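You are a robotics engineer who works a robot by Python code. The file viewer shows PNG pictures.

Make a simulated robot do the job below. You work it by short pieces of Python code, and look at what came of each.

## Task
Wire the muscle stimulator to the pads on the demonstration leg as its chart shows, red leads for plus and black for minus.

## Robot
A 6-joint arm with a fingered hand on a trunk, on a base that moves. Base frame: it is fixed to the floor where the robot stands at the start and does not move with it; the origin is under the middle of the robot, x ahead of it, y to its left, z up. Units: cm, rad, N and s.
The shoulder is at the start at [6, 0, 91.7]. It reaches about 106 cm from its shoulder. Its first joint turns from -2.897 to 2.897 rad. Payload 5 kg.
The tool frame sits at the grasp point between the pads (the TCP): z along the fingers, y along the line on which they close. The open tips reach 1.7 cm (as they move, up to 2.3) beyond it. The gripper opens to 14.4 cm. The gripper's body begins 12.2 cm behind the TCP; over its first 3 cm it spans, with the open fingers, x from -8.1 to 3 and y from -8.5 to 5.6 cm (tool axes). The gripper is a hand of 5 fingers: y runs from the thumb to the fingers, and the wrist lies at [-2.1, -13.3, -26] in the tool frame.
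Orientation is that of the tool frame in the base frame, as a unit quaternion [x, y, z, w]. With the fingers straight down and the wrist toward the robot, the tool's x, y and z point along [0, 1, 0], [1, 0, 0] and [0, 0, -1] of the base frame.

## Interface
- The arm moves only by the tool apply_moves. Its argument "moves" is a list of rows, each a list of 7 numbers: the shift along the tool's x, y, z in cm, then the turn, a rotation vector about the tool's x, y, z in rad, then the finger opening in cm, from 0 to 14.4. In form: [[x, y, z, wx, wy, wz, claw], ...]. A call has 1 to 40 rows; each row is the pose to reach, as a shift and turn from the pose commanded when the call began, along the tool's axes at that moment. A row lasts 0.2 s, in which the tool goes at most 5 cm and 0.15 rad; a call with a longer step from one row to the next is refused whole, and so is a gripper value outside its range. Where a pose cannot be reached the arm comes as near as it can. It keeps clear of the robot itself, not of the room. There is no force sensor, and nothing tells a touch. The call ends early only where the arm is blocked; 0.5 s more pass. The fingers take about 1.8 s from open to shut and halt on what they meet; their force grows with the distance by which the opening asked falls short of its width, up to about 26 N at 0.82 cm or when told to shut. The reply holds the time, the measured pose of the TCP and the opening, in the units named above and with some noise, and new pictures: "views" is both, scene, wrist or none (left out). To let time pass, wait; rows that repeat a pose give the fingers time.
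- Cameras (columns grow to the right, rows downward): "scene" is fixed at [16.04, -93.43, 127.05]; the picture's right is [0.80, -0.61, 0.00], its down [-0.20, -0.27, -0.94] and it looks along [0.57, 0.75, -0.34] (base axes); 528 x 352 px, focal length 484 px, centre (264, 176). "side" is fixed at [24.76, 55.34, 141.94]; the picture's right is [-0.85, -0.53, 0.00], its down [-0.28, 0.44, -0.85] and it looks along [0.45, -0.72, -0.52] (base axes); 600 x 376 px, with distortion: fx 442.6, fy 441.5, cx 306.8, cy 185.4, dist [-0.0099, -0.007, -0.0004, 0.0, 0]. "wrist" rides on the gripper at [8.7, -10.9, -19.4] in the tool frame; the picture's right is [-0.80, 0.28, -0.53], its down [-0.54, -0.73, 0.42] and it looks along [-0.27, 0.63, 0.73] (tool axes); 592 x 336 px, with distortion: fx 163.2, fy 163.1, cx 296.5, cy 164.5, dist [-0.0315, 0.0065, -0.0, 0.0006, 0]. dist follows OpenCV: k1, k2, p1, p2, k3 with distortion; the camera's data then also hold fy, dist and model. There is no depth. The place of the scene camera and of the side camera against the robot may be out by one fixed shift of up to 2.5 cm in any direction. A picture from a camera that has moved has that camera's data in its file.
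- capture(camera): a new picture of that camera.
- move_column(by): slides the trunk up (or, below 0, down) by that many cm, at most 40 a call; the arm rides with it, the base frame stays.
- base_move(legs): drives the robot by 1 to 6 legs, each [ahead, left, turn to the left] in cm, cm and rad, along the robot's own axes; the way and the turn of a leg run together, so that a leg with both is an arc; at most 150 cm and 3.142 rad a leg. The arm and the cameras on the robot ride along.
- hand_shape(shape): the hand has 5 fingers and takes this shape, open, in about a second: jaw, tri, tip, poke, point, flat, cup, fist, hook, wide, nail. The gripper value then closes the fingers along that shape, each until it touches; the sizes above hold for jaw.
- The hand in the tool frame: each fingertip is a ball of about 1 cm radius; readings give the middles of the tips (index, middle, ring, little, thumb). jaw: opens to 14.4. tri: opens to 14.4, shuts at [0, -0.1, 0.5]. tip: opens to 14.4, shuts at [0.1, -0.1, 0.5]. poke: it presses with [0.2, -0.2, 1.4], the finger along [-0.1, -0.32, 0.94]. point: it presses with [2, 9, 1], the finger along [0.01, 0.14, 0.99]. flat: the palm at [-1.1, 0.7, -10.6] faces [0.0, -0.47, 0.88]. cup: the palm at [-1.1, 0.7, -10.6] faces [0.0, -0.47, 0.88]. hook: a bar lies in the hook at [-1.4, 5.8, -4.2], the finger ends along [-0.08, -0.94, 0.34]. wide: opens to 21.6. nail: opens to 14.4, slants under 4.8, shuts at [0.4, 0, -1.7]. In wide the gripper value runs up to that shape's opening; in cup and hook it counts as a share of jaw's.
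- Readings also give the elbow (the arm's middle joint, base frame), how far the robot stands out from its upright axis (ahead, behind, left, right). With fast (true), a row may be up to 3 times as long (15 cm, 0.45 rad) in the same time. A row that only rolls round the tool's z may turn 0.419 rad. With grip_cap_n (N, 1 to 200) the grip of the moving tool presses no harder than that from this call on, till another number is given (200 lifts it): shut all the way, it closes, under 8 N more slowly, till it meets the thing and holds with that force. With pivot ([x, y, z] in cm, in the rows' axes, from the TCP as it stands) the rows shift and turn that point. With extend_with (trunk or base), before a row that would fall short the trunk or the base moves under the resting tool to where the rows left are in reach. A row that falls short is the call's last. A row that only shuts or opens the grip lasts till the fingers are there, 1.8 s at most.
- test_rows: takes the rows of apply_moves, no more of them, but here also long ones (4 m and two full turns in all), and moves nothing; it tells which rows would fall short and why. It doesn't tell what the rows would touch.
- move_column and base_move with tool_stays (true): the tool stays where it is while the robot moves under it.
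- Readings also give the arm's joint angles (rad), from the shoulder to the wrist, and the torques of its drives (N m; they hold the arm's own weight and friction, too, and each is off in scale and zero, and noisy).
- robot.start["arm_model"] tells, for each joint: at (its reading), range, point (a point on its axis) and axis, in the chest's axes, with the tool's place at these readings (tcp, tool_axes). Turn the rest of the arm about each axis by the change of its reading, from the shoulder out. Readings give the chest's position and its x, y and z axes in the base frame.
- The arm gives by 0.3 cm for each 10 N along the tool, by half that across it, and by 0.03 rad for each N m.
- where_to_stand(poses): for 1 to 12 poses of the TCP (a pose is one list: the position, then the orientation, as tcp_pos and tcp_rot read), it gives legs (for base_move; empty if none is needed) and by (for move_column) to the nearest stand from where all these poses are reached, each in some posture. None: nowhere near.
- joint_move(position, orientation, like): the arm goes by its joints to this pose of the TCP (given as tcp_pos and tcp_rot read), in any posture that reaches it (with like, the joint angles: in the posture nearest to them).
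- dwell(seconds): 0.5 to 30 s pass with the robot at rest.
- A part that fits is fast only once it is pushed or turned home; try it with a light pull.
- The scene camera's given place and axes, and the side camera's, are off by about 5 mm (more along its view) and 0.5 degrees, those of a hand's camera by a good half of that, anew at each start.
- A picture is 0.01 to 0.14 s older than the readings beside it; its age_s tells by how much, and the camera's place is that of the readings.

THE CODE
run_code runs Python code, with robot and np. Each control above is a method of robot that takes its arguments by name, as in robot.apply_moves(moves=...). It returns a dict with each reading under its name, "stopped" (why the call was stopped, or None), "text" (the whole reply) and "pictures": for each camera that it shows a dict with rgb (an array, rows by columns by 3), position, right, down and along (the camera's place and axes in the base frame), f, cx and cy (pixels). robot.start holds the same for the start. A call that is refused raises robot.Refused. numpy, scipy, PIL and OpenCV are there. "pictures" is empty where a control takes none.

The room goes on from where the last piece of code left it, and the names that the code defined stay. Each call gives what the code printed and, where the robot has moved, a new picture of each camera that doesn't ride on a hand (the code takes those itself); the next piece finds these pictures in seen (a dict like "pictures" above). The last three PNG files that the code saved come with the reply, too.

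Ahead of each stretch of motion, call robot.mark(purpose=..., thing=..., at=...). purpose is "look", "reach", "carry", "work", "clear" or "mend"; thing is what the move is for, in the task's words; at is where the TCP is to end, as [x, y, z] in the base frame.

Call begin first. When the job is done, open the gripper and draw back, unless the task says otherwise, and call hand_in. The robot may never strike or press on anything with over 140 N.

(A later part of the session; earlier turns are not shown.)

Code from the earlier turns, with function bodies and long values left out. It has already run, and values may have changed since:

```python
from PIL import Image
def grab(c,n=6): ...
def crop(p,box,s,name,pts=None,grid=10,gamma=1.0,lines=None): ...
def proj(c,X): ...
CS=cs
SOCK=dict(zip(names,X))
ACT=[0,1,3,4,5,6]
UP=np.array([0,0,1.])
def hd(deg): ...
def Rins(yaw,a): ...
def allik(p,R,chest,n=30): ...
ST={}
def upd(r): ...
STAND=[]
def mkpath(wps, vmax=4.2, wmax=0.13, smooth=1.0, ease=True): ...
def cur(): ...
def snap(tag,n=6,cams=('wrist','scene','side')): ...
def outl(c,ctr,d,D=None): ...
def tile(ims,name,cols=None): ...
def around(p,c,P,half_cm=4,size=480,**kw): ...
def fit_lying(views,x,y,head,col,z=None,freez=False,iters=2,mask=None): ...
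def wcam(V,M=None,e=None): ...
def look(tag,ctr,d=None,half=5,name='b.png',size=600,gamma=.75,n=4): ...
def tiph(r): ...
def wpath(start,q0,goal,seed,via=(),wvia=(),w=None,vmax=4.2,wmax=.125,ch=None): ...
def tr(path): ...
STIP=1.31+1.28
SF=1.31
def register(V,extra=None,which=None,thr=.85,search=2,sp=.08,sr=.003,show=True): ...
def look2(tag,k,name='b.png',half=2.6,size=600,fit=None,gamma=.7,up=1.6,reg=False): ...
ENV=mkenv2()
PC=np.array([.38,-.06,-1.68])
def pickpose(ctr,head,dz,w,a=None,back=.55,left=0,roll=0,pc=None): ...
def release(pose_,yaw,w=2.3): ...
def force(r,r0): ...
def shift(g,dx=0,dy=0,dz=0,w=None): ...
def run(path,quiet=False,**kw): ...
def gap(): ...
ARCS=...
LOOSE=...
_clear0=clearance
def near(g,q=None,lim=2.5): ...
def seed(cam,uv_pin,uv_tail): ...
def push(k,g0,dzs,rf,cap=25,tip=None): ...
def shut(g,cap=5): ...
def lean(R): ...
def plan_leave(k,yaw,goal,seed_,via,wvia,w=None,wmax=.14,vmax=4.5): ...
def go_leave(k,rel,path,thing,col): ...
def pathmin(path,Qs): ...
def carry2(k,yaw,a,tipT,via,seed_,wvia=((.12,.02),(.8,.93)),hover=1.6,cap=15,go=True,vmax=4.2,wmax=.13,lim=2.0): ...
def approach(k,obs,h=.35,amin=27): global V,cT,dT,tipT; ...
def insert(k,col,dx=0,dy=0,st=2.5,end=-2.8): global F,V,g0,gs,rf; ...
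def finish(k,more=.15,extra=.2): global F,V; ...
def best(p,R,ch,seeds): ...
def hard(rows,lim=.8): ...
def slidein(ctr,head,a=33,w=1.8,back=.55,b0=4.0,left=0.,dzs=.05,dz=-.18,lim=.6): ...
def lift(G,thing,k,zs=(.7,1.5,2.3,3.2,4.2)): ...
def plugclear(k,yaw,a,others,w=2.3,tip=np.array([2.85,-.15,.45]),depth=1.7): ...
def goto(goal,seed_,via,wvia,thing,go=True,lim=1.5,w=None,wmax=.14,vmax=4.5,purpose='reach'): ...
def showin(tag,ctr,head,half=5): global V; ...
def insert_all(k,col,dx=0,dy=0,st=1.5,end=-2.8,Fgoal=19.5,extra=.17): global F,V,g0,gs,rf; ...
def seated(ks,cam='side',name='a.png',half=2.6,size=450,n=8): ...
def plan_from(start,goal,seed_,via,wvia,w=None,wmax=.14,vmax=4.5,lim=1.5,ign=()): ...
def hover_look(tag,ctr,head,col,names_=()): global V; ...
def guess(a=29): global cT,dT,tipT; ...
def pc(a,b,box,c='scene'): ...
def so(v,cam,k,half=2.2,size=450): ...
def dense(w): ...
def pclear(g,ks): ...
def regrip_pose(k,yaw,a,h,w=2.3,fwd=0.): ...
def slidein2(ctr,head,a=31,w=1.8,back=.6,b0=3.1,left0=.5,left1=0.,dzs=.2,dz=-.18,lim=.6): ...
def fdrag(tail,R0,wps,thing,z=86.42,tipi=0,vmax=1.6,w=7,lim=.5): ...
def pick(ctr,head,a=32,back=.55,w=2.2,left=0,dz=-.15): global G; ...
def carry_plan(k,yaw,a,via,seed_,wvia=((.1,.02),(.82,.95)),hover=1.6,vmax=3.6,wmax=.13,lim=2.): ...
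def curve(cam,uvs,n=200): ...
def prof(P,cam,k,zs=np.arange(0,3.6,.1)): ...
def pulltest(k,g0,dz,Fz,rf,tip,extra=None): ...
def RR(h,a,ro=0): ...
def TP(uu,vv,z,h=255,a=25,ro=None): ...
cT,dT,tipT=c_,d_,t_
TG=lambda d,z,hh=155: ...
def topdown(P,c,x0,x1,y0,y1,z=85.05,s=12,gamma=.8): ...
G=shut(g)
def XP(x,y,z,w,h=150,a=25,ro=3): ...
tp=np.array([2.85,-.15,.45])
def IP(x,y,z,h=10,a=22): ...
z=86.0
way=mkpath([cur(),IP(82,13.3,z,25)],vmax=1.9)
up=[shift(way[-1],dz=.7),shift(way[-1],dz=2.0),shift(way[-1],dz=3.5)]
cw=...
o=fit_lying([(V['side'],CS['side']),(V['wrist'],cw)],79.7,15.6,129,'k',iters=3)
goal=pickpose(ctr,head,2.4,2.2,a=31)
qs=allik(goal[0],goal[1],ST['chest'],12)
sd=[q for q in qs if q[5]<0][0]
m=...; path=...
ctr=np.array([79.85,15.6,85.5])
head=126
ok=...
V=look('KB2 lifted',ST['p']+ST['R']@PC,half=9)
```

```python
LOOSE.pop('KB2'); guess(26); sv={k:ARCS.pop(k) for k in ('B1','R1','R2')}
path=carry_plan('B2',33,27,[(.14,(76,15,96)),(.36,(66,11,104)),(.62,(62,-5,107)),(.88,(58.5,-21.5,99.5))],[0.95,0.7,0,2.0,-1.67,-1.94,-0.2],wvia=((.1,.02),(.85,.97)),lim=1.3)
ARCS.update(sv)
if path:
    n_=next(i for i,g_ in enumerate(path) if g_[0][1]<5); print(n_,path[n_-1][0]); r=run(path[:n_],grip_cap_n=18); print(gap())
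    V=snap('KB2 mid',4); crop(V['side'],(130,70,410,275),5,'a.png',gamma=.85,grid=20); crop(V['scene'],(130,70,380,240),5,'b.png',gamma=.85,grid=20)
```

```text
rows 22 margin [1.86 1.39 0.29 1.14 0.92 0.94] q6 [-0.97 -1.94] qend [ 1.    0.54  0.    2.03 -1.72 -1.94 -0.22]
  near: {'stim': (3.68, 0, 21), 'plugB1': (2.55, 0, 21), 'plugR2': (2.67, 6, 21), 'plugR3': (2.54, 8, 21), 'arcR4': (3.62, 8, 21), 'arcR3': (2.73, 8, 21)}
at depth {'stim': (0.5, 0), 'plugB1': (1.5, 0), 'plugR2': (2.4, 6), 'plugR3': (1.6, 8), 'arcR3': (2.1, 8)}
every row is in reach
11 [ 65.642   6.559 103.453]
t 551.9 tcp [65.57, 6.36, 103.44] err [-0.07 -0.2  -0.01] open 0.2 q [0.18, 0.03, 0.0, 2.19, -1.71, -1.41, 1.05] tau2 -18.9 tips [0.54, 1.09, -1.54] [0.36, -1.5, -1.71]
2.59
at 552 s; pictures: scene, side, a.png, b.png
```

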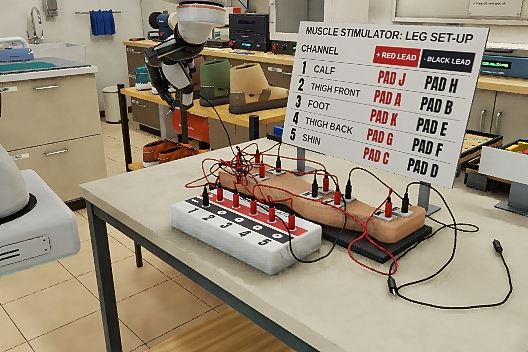

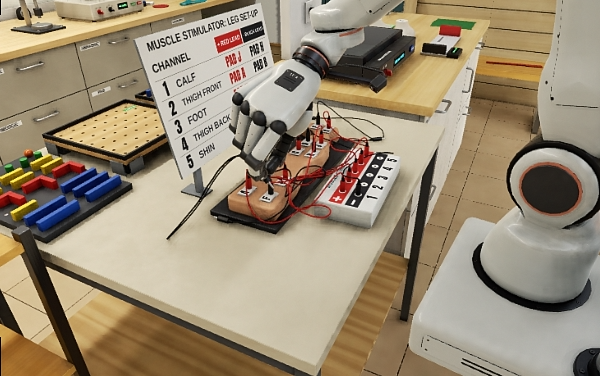

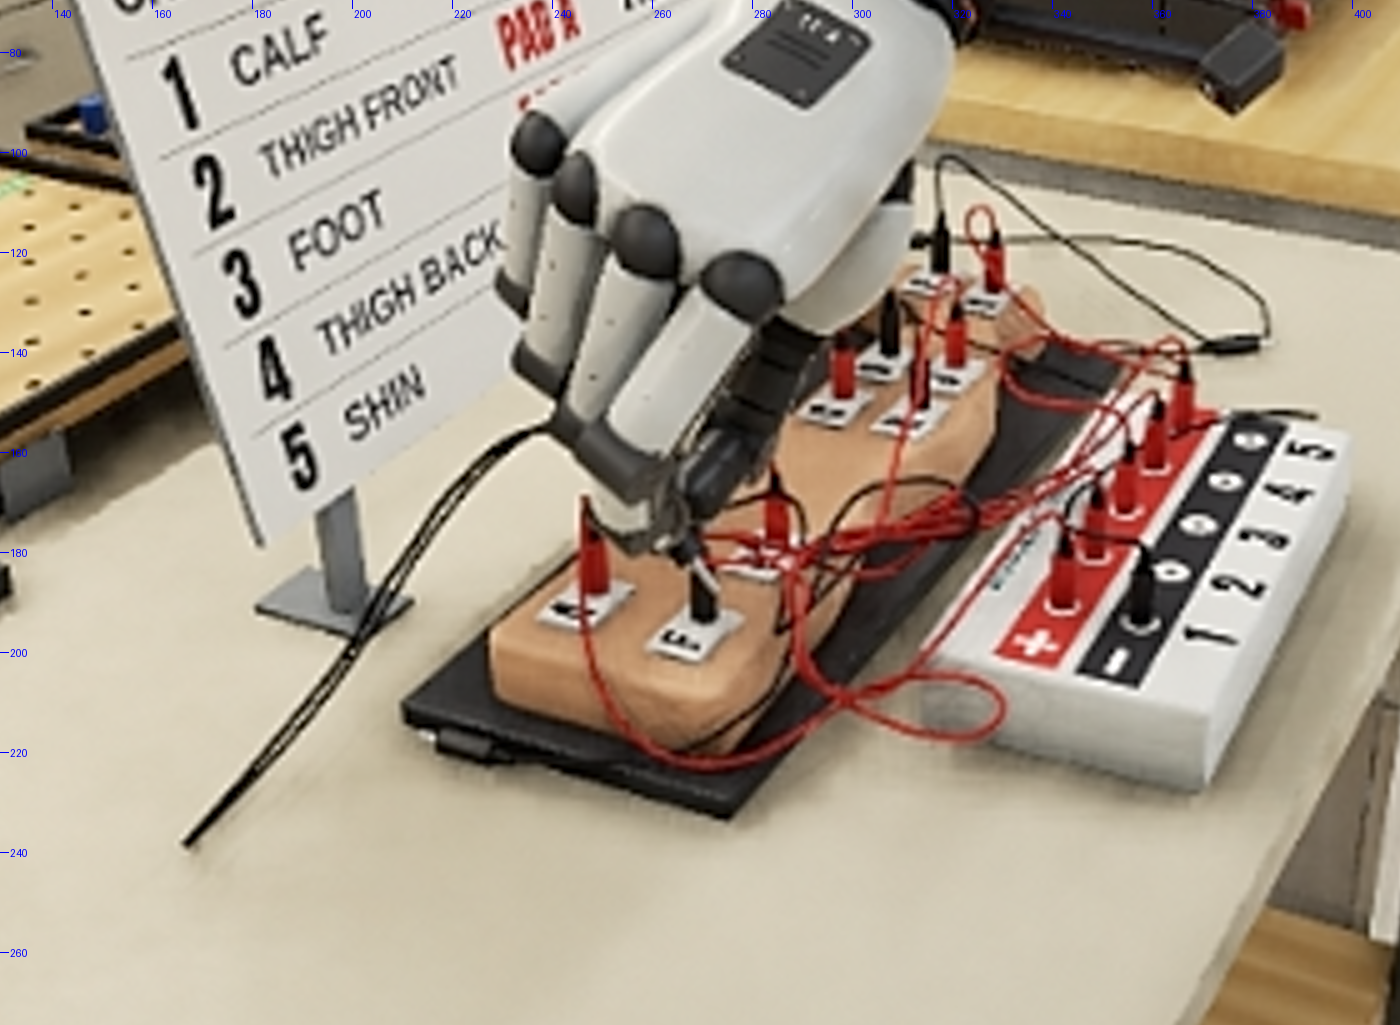

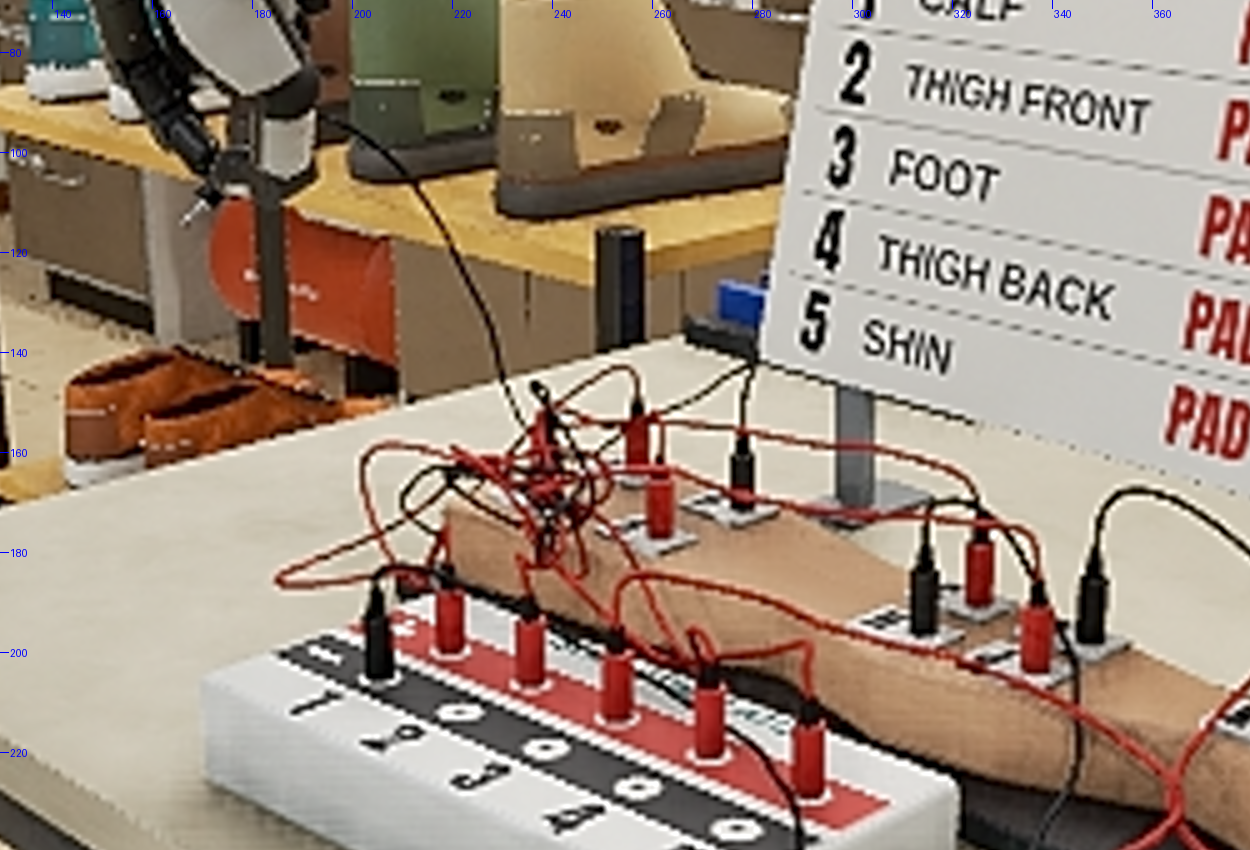

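```python
r=run(path[n_:],grip_cap_n=18); print(gap())
V=look2('B2 hover','B2',fit=(cT,dT),up=1.9,half=3,reg=True)
crop(V['side'],(170,100,410,275),5,'a.png',gamma=.85,grid=20)
```

```text
t 555.3 tcp [59.59, -22.02, 93.93] err [-0.05 -0.31  0.08] open 0.22 q [0.99, 0.54, 0.0, 2.03, -1.73, -1.94, -0.22] tau2 -25.2 tips [0.51, 1.09, -1.56] [0.36, -1.5, -1.71]
2.59
e [ 0.056  0.125 -0.043  0.002 -0.    -0.001] {'B2': [0.0, 0.1], 'B3': [0.0, 0.0], 'B4': [-0.1, 0.1], 'B5': [0.0, -0.1]}
tip - socket by last fit [ 0.006 -0.207  1.644]
at 555 s; pictures: scene, side, b.png, a.png
```

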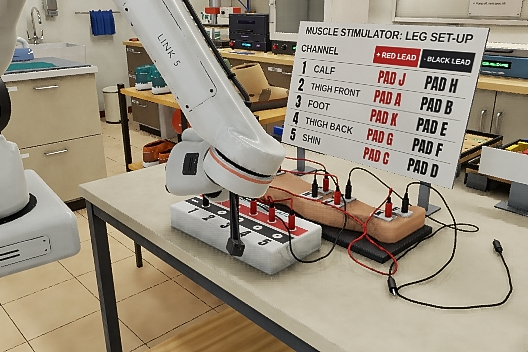

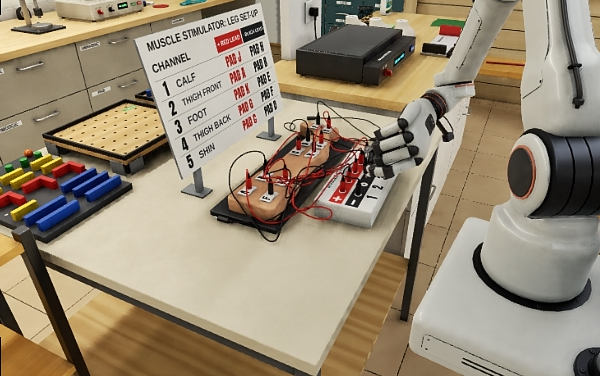

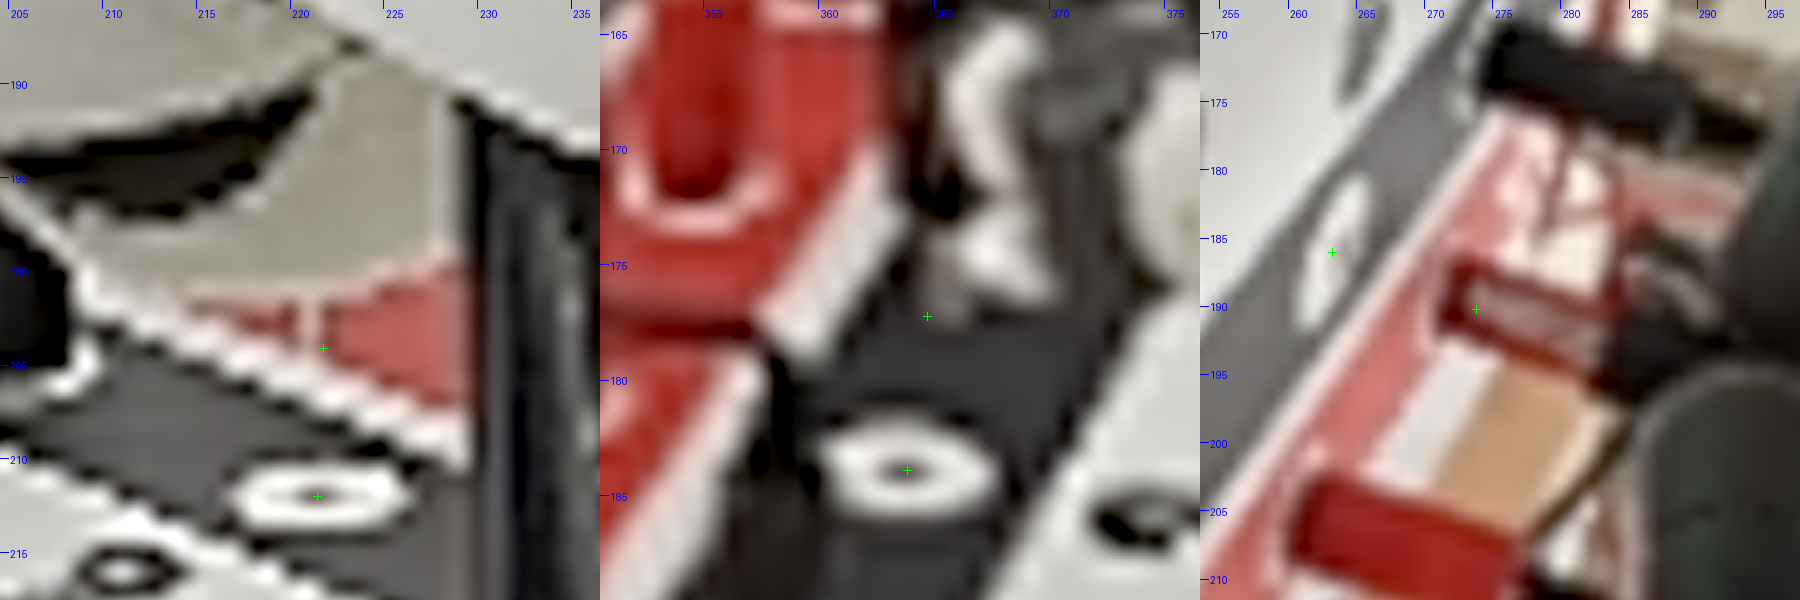

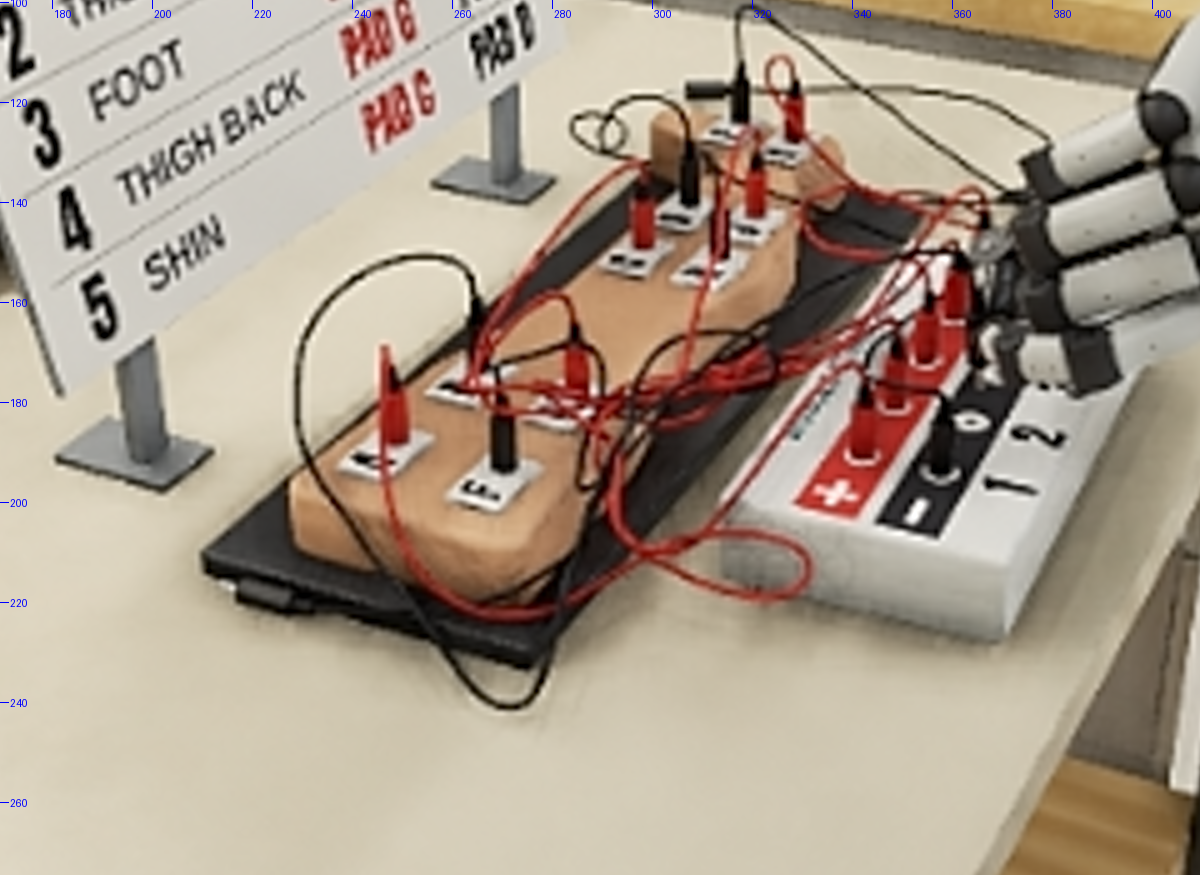

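```python
obs=[('scene',STIP,(221.1,204.2),.45),('side',STIP,(365.3,177.2),.4),('side',SF,(365.2,172.3),.4),('wrist',STIP,(273.8,189.0),.5),('wrist',SF,(283.3,192.2),.5)]
approach('B2',obs,amin=22)
```

```text
centre [ 0.578 -0.128 -0.851] a 23.7 side 1.6 tip tool [ 2.949 -0.055  0.191] res [ 0.6  0.2 -0.2  0.   0.1  0.4  0.5  0.1  0.8  0.4 -0.8  0.6] 
  world tip [ 58.7   -22.597  91.177] dir [-0.064 -0.012 -0.998]
hand lean 23.5, roll -1.4
{'stim': (0.6, 0), 'plugB1': (1.3, 0), 'plugR2': (2.3, 6), 'plugR3': (1.7, 8), 'arcR3': (2.1, 8), 'arcB1': (2.3, 0)}
t 556.3 tcp [59.7, -21.74, 92.71] err [ 0.08 -0.2   0.11] open 0.22 q [1.01, 0.58, 0.0, 2.03, -1.72, -1.93, -0.32] tau2 -25.7 tips [0.51, 1.09, -1.56] [0.36, -1.5, -1.71]
e [-0.074  0.042 -0.102  0.002  0.     0.   ] {'B2': [0.0, -0.1], 'B3': [0.1, -0.0], 'B4': [-0.1, 0.2], 'B5': [0.0, -0.1]}
tip - socket by last fit [-0.006  0.04   0.321]
at 556 s; pictures: scene, side, b.png
```

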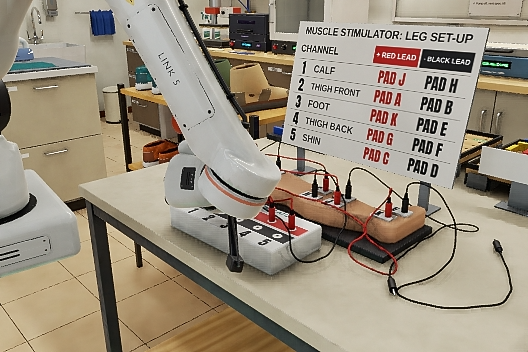

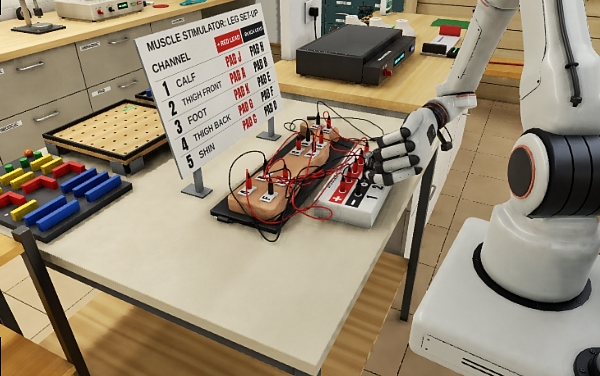

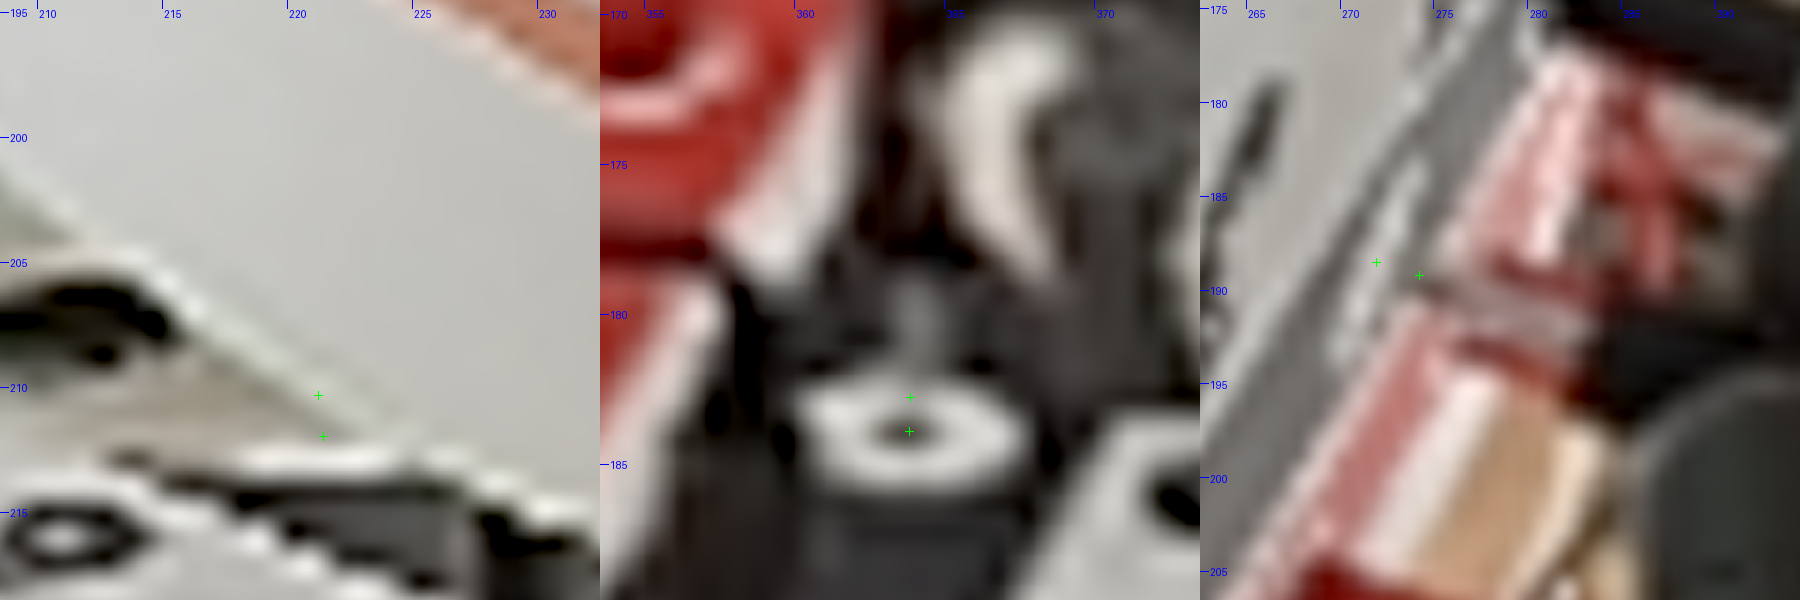

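```python
print(_clear0(*shift(cur(),dz=-2.3),ST['q'],ST['chest'])['table'])
print(insert_all('B2','black',dx=.01,dy=-.01,st=.5,end=-2.45,Fgoal=18))
```

```text
(np.float64(4.454968961278652), 0)
lean of plug 0.2 deg
first F [-0.1  0.5  0.3] [-0.08 -0.09 -0.58]
dz -2.45 F [-0.4  2.  14.8] tip-sock [-0.29  0.04 -1.7 ] tiph-sock [0.9 1.8] gap 2.52
dz -2.63 F [-0.5  2.4 20.5] tip-sock [-0.14 -0.1  -1.8 ] tiph-sock [0.8  1.71] gap 2.52
pull F [-2.8  0.8 -3.4] tip-sock [-0.19  0.04 -1.7 ] gap 2.52
True
at 560 s; pictures: scene, side, b.png
```

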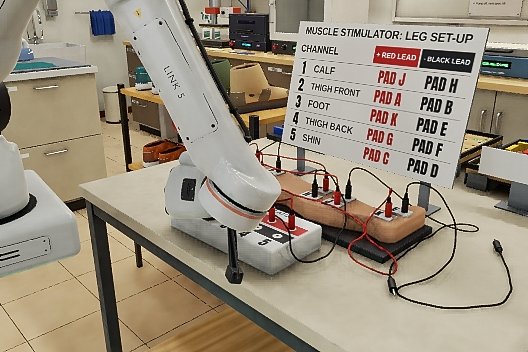

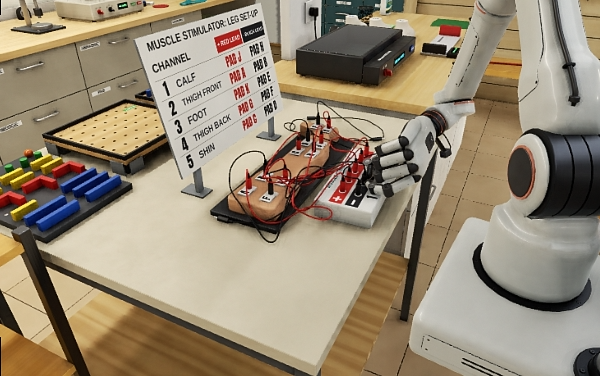

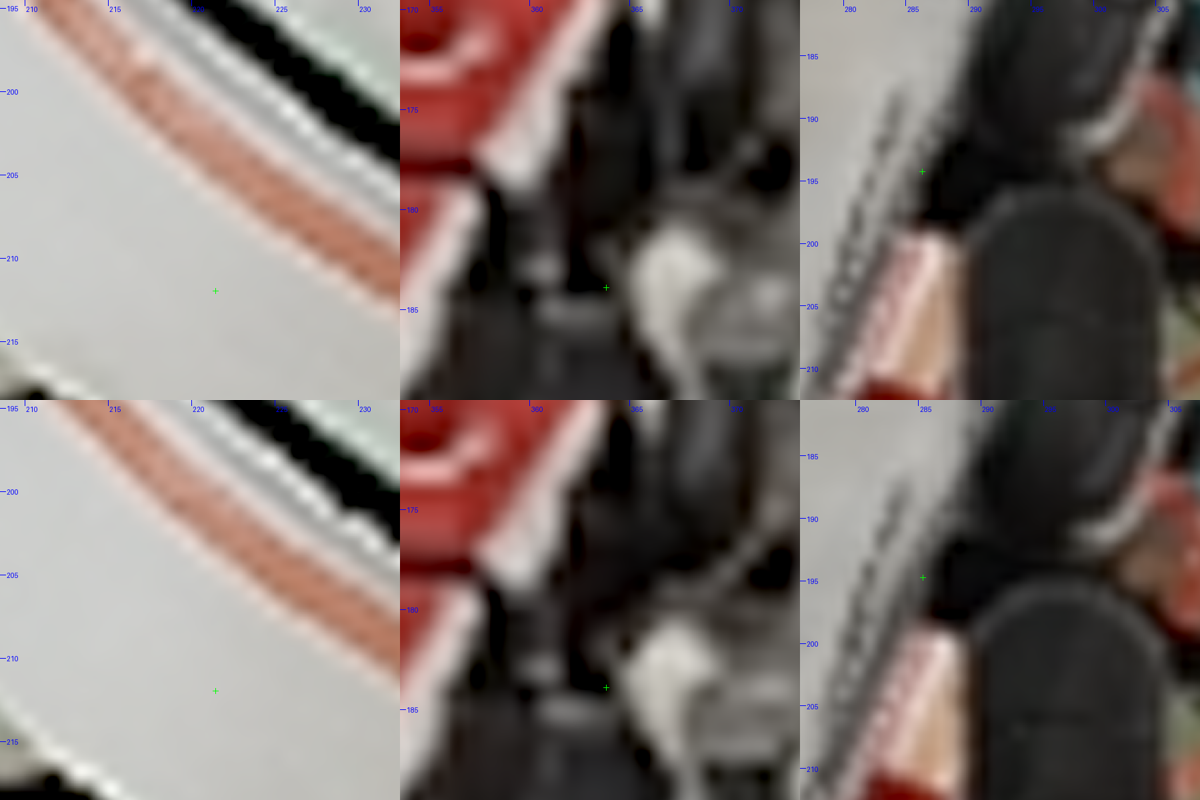

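```python
n=ST['neutral']; rel=[n]+release(n,33)
robot.mark(purpose='clear',thing='black plug in socket 2 minus',at=rel[-1][0].tolist())
r=run(rel); print(gap())
def seatlook(k,half=2.6):
    global V
    V=snap(k+' seat',8); register(V,thr=.88,show=False); cw=wcam(V)
    tile([around(V[c],cc,SOCK[k]+[0,0,1.5],half,600,lines=outl(cc,SOCK[k]+[0,0,SF],-UP)[:1],gamma=.6,grid=5) for c,cc in [('scene',CS['scene']),('side',CS['side']),('wrist',cw)]],'b.png')
seatlook('B2')
```

```text
t 561.8 tcp [58.01, -22.82, 91.85] err [ 0.06 -0.19  0.08] open 2.38 q [1.05, 0.6, 0.0, 2.03, -1.76, -1.93, -0.33] tau2 -24.4 tips [0.34, 2.27, -1.51] [0.33, -2.33, -1.8]
4.6
at 562 s; pictures: scene, side, b.png
```

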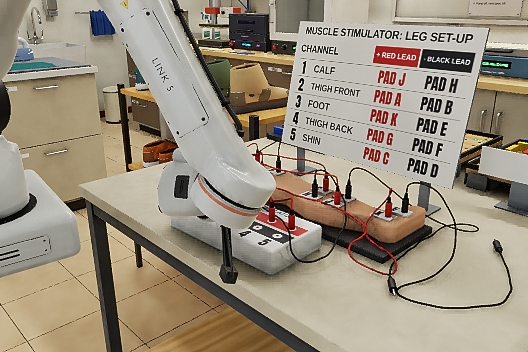

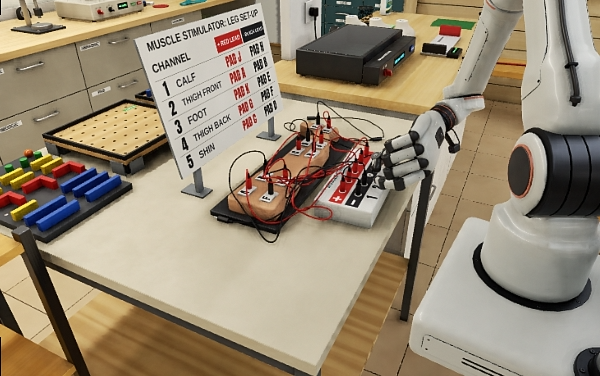

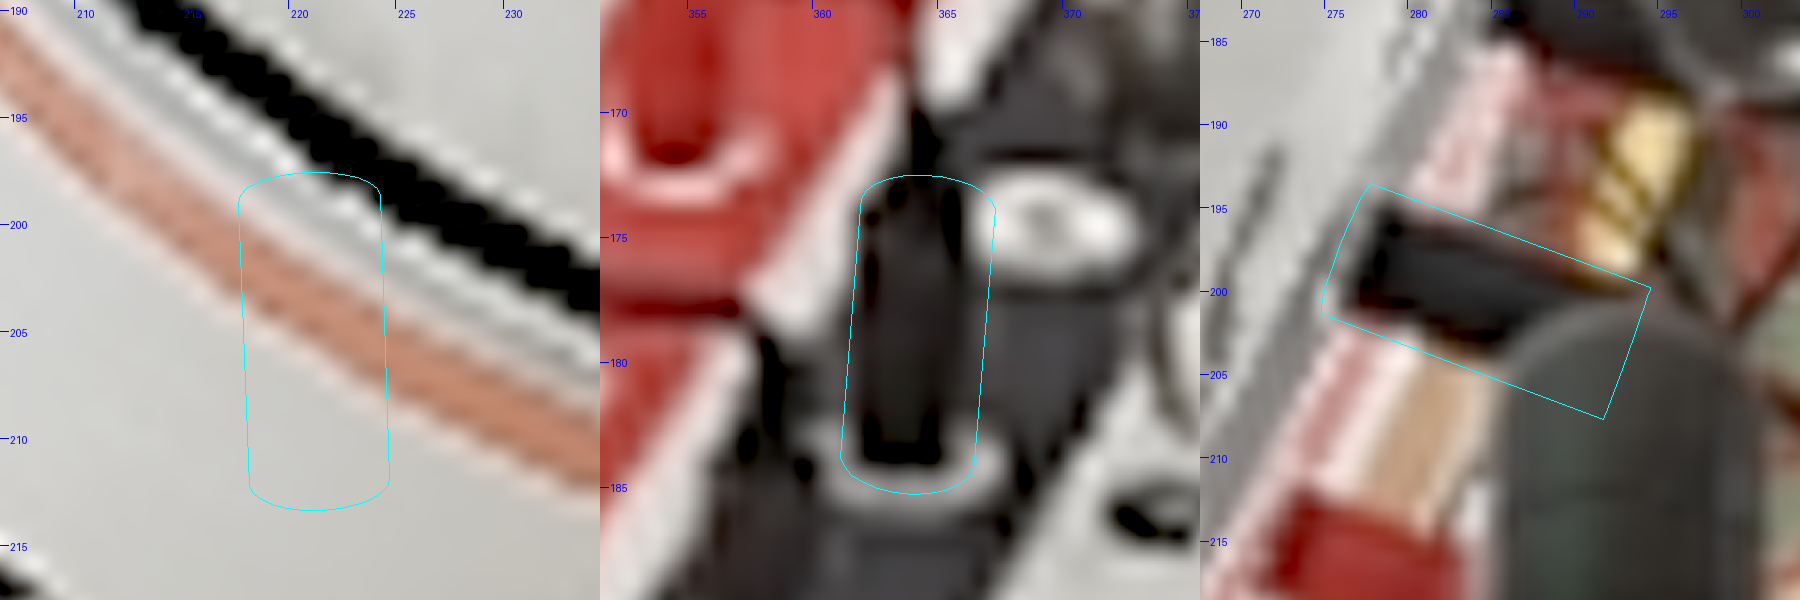

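```python
def foot(P,cam,k,ch=1):
    from scipy.ndimage import map_coordinates as mc
    c=CS[cam]; u0=proj(c,SOCK[k]); dv=np.arange(-1.5,3.1,.25)
    return np.mean([mc(P['img'][...,ch].astype(float),[u0[1]+dv,u0[0]+du+0*dv],order=3) for du in (-.5,0,.5)],0)
S=grab('side',16)
for k in ('B1','B2','R1','R2','R3','R4'): 
    f_=foot(S,'side',k); print(k,f_.round(0).astype(int).tolist(), proj(CS['side'],SOCK[k]).round(1))
```

```text
B1 [6, 6, 4, 1, -2, -3, 1, 10, 26, 46, 71, 99, 124, 139, 138, 117, 85, 50, 24] [357.7 194. ]
B2 [7, 7, 5, 0, -7, -10, -5, 13, 40, 69, 92, 102, 98, 85, 68, 52, 39, 30, 23] [363.8 183.9]
R1 [9, 11, 13, 12, 6, -3, -9, -5, 16, 57, 106, 147, 166, 155, 124, 85, 53, 37, 32] [342.  190.5]
R2 [7, 10, 13, 13, 6, -1, -4, 5, 31, 67, 102, 123, 119, 96, 64, 35, 19, 16, 21] [348.6 180.7]
R3 [15, 16, 16, 14, 7, -3, -12, -10, 10, 50, 99, 140, 158, 145, 111, 70, 37, 22, 22] [354.8 171.5]
R4 [13, 9, 2, -7, -14, -13, 0, 31, 71, 109, 133, 131, 110, 79, 51, 35, 30, 33, 38] [360.5 163. ]
at 562 s; pictures: none, as the robot has not moved
```

```python
g=regrip_pose('B2',33,27,2.15,fwd=-.3); g=shift(g,*(-(ST['p']-ST['cp'])*np.array([1,1,1])+V['e'][:3]*-1*np.array([1,1,0])))
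print(pclear(g,['B1','R2','R3']),V['e'].round(2))
robot.mark(purpose='work',thing='black plug pressed home in socket 2 minus',at=shift(g,dz=-.85)[0].tolist())
r=run(mkpath([cur(),g],vmax=1.0),quiet=True); rf=r; ST['rf']=r
ft=np.array(r['fingertips'])[[0,4]]@ST['R'].T+ST['p']-SOCK['B2']; print(ft[:,2], ft@hd(33), ft@hd(123))
r=run([shift(g,w=0)],quiet=True,grip_cap_n=25); print(gap(),force(r,rf).round(1),tiph(r)-SOCK['B2'][2])
tipT=ST['R'].T@(SOCK['B2']+[0,0,-1.2]-ST['p']); g0=shift(g,w=0)
F=push('B2',g0,(-.3,-.6,-.85),rf,tip=tipT); ST['neutral']=shift(g0,dz=-.85+F[2]/31)
V=look2('B2 repress','B2',up=1.5,half=2.6); print(foot(grab('side',12),'side','B2').round(0))
```

```text
{'B1': 1.16, 'R2': 2.04, 'R3': 1.39} [-0.07  0.07 -0.05  0.    0.   -0.  ]
[2.043 2.214] [-0.329 -0.548] [ 2.406 -2.195]
2.5300000000000002 [-2.5  2.6 -2.2] [1.934 2.369]
dz -0.85 F [-2.2  4.7 19.1] tip-sock [ 0.02 -0.08 -1.59] tiph-sock [1.52 2.23] gap 2.49
[73. 65. 57. 48. 38. 31. 28. 30. 38. 48. 56. 58. 56. 50. 42. 34. 26. 20. 16.]
at 566 s; pictures: scene, side, b.png
```

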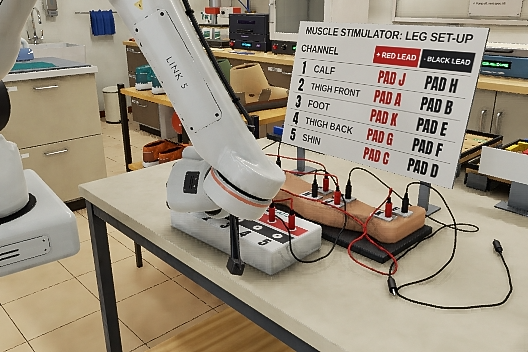

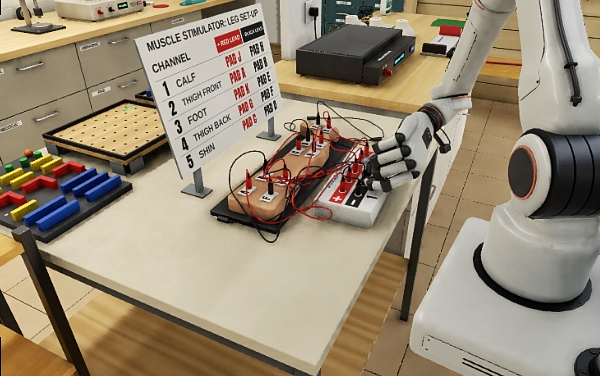

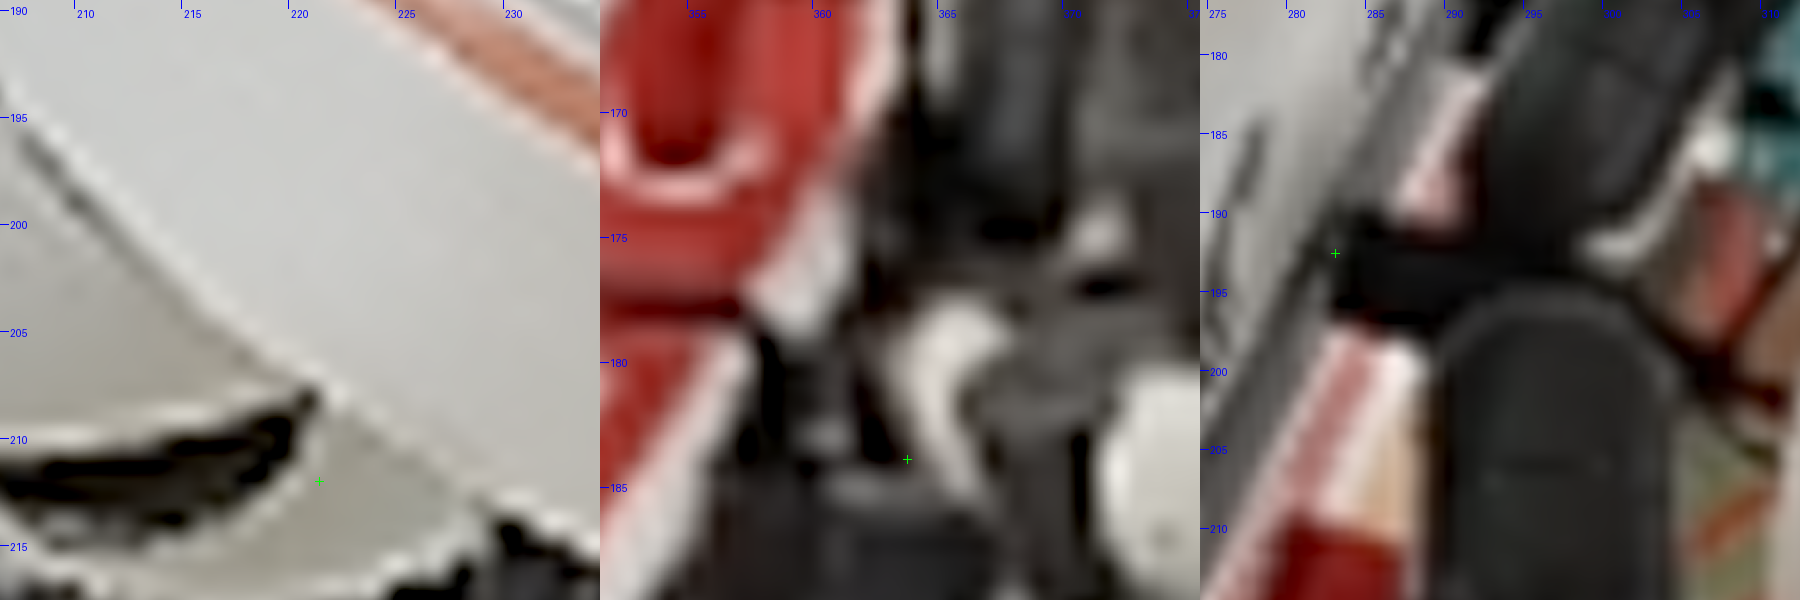

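```python
STAND.append('B2'); C_=grab('scene',12); S=grab('side',12)
o=fit_lying([(C_,CS['scene']),(S,CS['side'])],93.3,-57.3,20,'k',iters=3); print('KC2',o); LOOSE['KC2']=(o[0],o[1])
xy,h=seed(CS['scene'],(394,294.5),(390,276)); o2=fit_lying([(C_,CS['scene'])],xy[0],xy[1],h,'k',iters=3); print('KE1',xy,h,o2); LOOSE['KE1']=(o2[0],o2[1])
tile([around(C_,CS['scene'],o[0],4,450,gamma=.8,grid=5,lines=outl(CS['scene'],o[0],hd(o[1]))),around(S,CS['side'],o[0],4,450,gamma=.8,grid=5,lines=outl(CS['side'],o[0],hd(o[1]))),around(C_,CS['scene'],o2[0],4,450,gamma=.8,grid=5,lines=outl(CS['scene'],o2[0],hd(o2[1])))],'b.png')
poses={}
for k in ('B3','B4'): Ri=Rins(33,25); poses[k]=(SOCK[k]+[0,0,1.6]-Ri@tp,Ri,0)
Ri=Rins(45,25); poses['B5']=(SOCK['B5']+[0,0,1.6]-Ri@tp,Ri,0)
for dz in (-.15,4): poses['KC2 %d'%dz]=pickpose(o[0],o[1],dz,2.2,a=31)
poses['KE1']=pickpose([64,-58,85.5],205,-.15,2.2,a=31)
poses['KA2']=pickpose([82,10,85.5],30,-.15,2.2,a=31)
for cxyz in ((16.8,-5.8,111.7),(16.8,-5.8,100),(17.5,-20,111.7),(17.5,-20,118),(17.5,-20,100),(17,-28,111.7),(17,-28,118)):
    ch=(np.array(cxyz),0.); print(cxyz)
    for k,g_ in poses.items():
        qs=allik(g_[0],g_[1],ch,8); print('  ',k,[np.round(q[[3,4,5,6]],2).tolist() for q in qs])
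```

```text
KC2 (array([ 93.48 , -56.767,  85.509]), np.float64(36.88224954210125), np.float64(0.3198907039661759))
KE1 [ 69.673 -53.19 ] -134.50219886369962 (array([ 69.467, -53.364,  85.509]), np.float64(-132.11780631447112), np.float64(0.2919635616988269))
(16.8, -5.8, 111.7)
   B3 [[1.89, -1.68, -2.05, -0.17], [1.89, 0.08, 2.05, 1.6]]
   B4 [[1.73, 0.0, 2.15, 1.58], [1.73, -1.64, -2.15, -0.07]]
   B5 [[1.39, -0.37, 2.52, 1.33], [1.38, -1.52, -2.52, 0.19]]
   KC2 0 [[0.99, -2.12, -0.48, 2.87], [0.99, 0.78, 0.48, -0.52]]
   KC2 4 [[1.0, 0.69, 0.52, -0.43], [1.0, -2.19, -0.52, 2.97]]
   KE1 []
   KA2 [[2.12, 1.63, -0.72, 0.28], [2.12, -1.89, 0.72, 3.05]]
(16.8, -5.8, 100)
   B3 [[1.88, -0.05, 2.31, 1.6], [1.88, -1.49, -2.31, 0.16]]
   B4 [[1.73, -1.43, -2.42, 0.26], [1.73, -0.13, 2.42, 1.56]]
   B5 [[1.38, -1.02, -3.01, 0.76], [1.38, -0.76, 3.01, 1.02]]
   KC2 0 [[0.99, -2.31, -0.61, -3.12], [0.99, 0.52, 0.61, -0.3]]
   KC2 4 [[0.96, 0.43, 0.68, -0.23], [0.96, -2.36, -0.68, -3.02]]
   KE1 []
   KA2 [[2.12, -1.52, 0.74, 2.6], [2.12, 2.0, -0.74, -0.17]]
(17.5, -20, 111.7)
   B3 [[2.28, 0.36, 1.79, 1.65], [2.28, -1.67, -1.79, -0.38]]
   B4 [[2.16, -1.68, -1.86, -0.31], [2.16, 0.27, 1.86, 1.64]]
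   B5 [[1.87, -1.72, -2.11, -0.16], [1.87, -0.02, 2.11, 1.54]]
   KC2 0 [[1.5, -1.47, -0.24, 2.17], [1.5, 1.55, 0.24, -1.09]]
   KC2 4 [[1.51, -1.75, -0.25, 2.47], [1.51, 1.26, 0.25, -0.8]]
   KE1 [[0.71, -1.14, 2.6, 2.77], [0.71, -2.15, -2.6, 1.76]]
   KA2 [[1.87, -1.58, 0.88, 2.83], [1.87, 2.03, -0.88, 0.15]]
(17.5, -20, 118)
   B3 [[2.24, 0.42, 1.67, 1.59], [2.24, -1.71, -1.67, -0.54]]
   B4 [[2.12, -1.73, -1.75, -0.46], [2.12, 0.33, 1.75, 1.6]]
   B5 [[1.84, 0.04, 1.99, 1.54], [1.84, -1.79, -1.99, -0.3]]
   KC2 0 [[1.46, -1.1, -0.26, 1.81], [1.46, 1.91, 0.26, -1.47]]
   KC2 4 [[1.49, 1.69, 0.25, -1.24], [1.49, -1.33, -0.25, 2.03]]
   KE1 [[0.62, -1.06, 2.51, 2.85], [0.62, -2.22, -2.51, 1.68]]
   KA2 [[1.84, -1.68, 0.86, 2.98], [1.84, 1.91, -0.86, 0.29]]
(17.5, -20, 100)
   B3 [[2.27, -1.54, -2.05, -0.01], [2.27, 0.23, 2.05, 1.76]]
   B4 [[2.15, -1.54, -2.12, 0.03], [2.15, 0.15, 2.12, 1.72]]
   B5 [[1.87, -0.17, 2.4, 1.51]]
   KC2 0 [[1.5, -2.19, -0.32, 2.96], [1.5, 0.79, 0.32, -0.35]]
   KC2 4 [[1.48, 0.6, 0.38, -0.18], [1.48, -2.35, -0.38, -3.13]]
   KE1 []
   KA2 [[1.88, -1.39, 0.97, 2.5], [1.88, 2.27, -0.97, -0.12]]
(17, -28, 111.7)
   B3 [[2.44, -1.57, -1.66, -0.46], [2.44, 0.57, 1.66, 1.68]]
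   B4 [[2.33, -1.62, -1.73, -0.4], [2.33, 0.46, 1.73, 1.68]]
   B5 [[2.07, 0.16, 1.94, 1.61], [2.07, -1.71, -1.94, -0.27]]
   KC2 0 [[1.66, -0.86, -0.18, 1.61], [1.66, 2.19, 0.18, -1.62]]
   KC2 4 [[1.67, -1.29, -0.15, 2.03], [1.67, 1.78, 0.15, -1.19]]
   KE1 [[1.03, -2.29, -2.31, 1.63], [1.03, -0.84, 2.31, 3.08]]
   KA2 [[1.65, 2.22, -0.99, 0.07], [1.65, -1.45, 0.99, 2.68]]
(17, -28, 118)
   B3 [[2.4, 0.64, 1.56, 1.57], [2.4, -1.58, -1.56, -0.65]]
   B4 [[2.29, 0.53, 1.62, 1.6], [2.29, -1.64, -1.62, -0.57]]
   B5 [[2.03, -1.77, -1.83, -0.41], [2.03, 0.22, 1.83, 1.58]]
   KC2 0 [[1.62, 2.49, 0.26, -1.96], [1.62, -0.52, -0.26, 1.31]]
   KC2 4 [[1.65, 2.33, 0.21, -1.77], [1.65, -0.71, -0.21, 1.47]]
   KE1 [[0.97, -2.36, -2.2, 1.56], [0.97, -0.78, 2.2, -3.13]]
   KA2 [[1.62, 2.13, -0.95, 0.17], [1.62, -1.52, 0.95, 2.81]]
at 566 s; pictures: b.png
```

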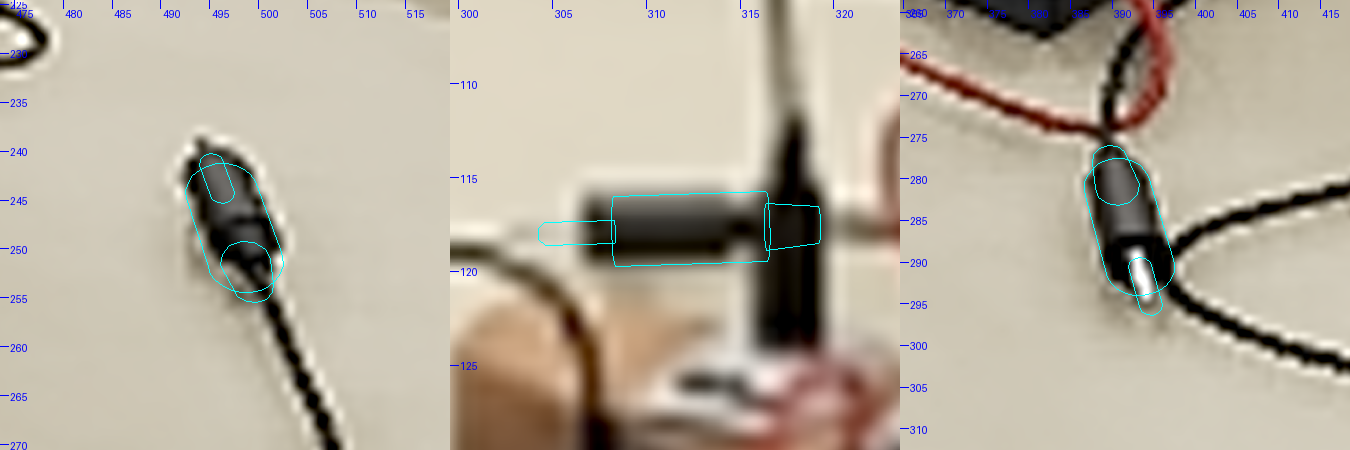

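```python
import inspect
g=dict(globals())
Ps=grab('scene',4); Pd=grab('side',4)
a=Image.fromarray(np.clip(Ps['img'],0,255).astype(np.uint8)).resize((1584,1056),Image.LANCZOS); a.save('a.png')
b=Image.fromarray(np.clip(Pd['img'],0,255).astype(np.uint8)).resize((1500,940),Image.LANCZOS); b.save('b.png')
print(ST['r']['text'])
print(ST['chest'],ST['bx'],ACT)
import dis
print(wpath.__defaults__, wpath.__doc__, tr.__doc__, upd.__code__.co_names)
```

```text
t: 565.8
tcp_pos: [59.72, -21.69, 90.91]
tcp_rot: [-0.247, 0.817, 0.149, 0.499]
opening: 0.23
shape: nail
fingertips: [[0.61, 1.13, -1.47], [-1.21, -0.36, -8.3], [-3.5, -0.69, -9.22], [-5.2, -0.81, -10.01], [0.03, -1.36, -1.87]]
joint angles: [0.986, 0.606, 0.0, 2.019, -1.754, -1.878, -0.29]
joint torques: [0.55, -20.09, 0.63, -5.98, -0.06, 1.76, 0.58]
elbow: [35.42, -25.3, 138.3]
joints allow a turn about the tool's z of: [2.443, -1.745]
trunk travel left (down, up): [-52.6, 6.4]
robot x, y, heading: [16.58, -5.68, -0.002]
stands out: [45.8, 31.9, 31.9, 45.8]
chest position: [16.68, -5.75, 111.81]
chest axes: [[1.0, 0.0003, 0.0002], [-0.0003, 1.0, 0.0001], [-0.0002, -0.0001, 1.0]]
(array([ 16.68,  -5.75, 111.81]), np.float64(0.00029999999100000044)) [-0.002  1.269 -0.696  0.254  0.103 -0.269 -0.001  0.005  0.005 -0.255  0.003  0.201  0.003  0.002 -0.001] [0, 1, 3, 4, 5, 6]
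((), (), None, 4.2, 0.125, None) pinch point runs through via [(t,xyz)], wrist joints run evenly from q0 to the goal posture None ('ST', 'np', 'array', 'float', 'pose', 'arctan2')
at 566 s; pictures: a.png, b.png
```

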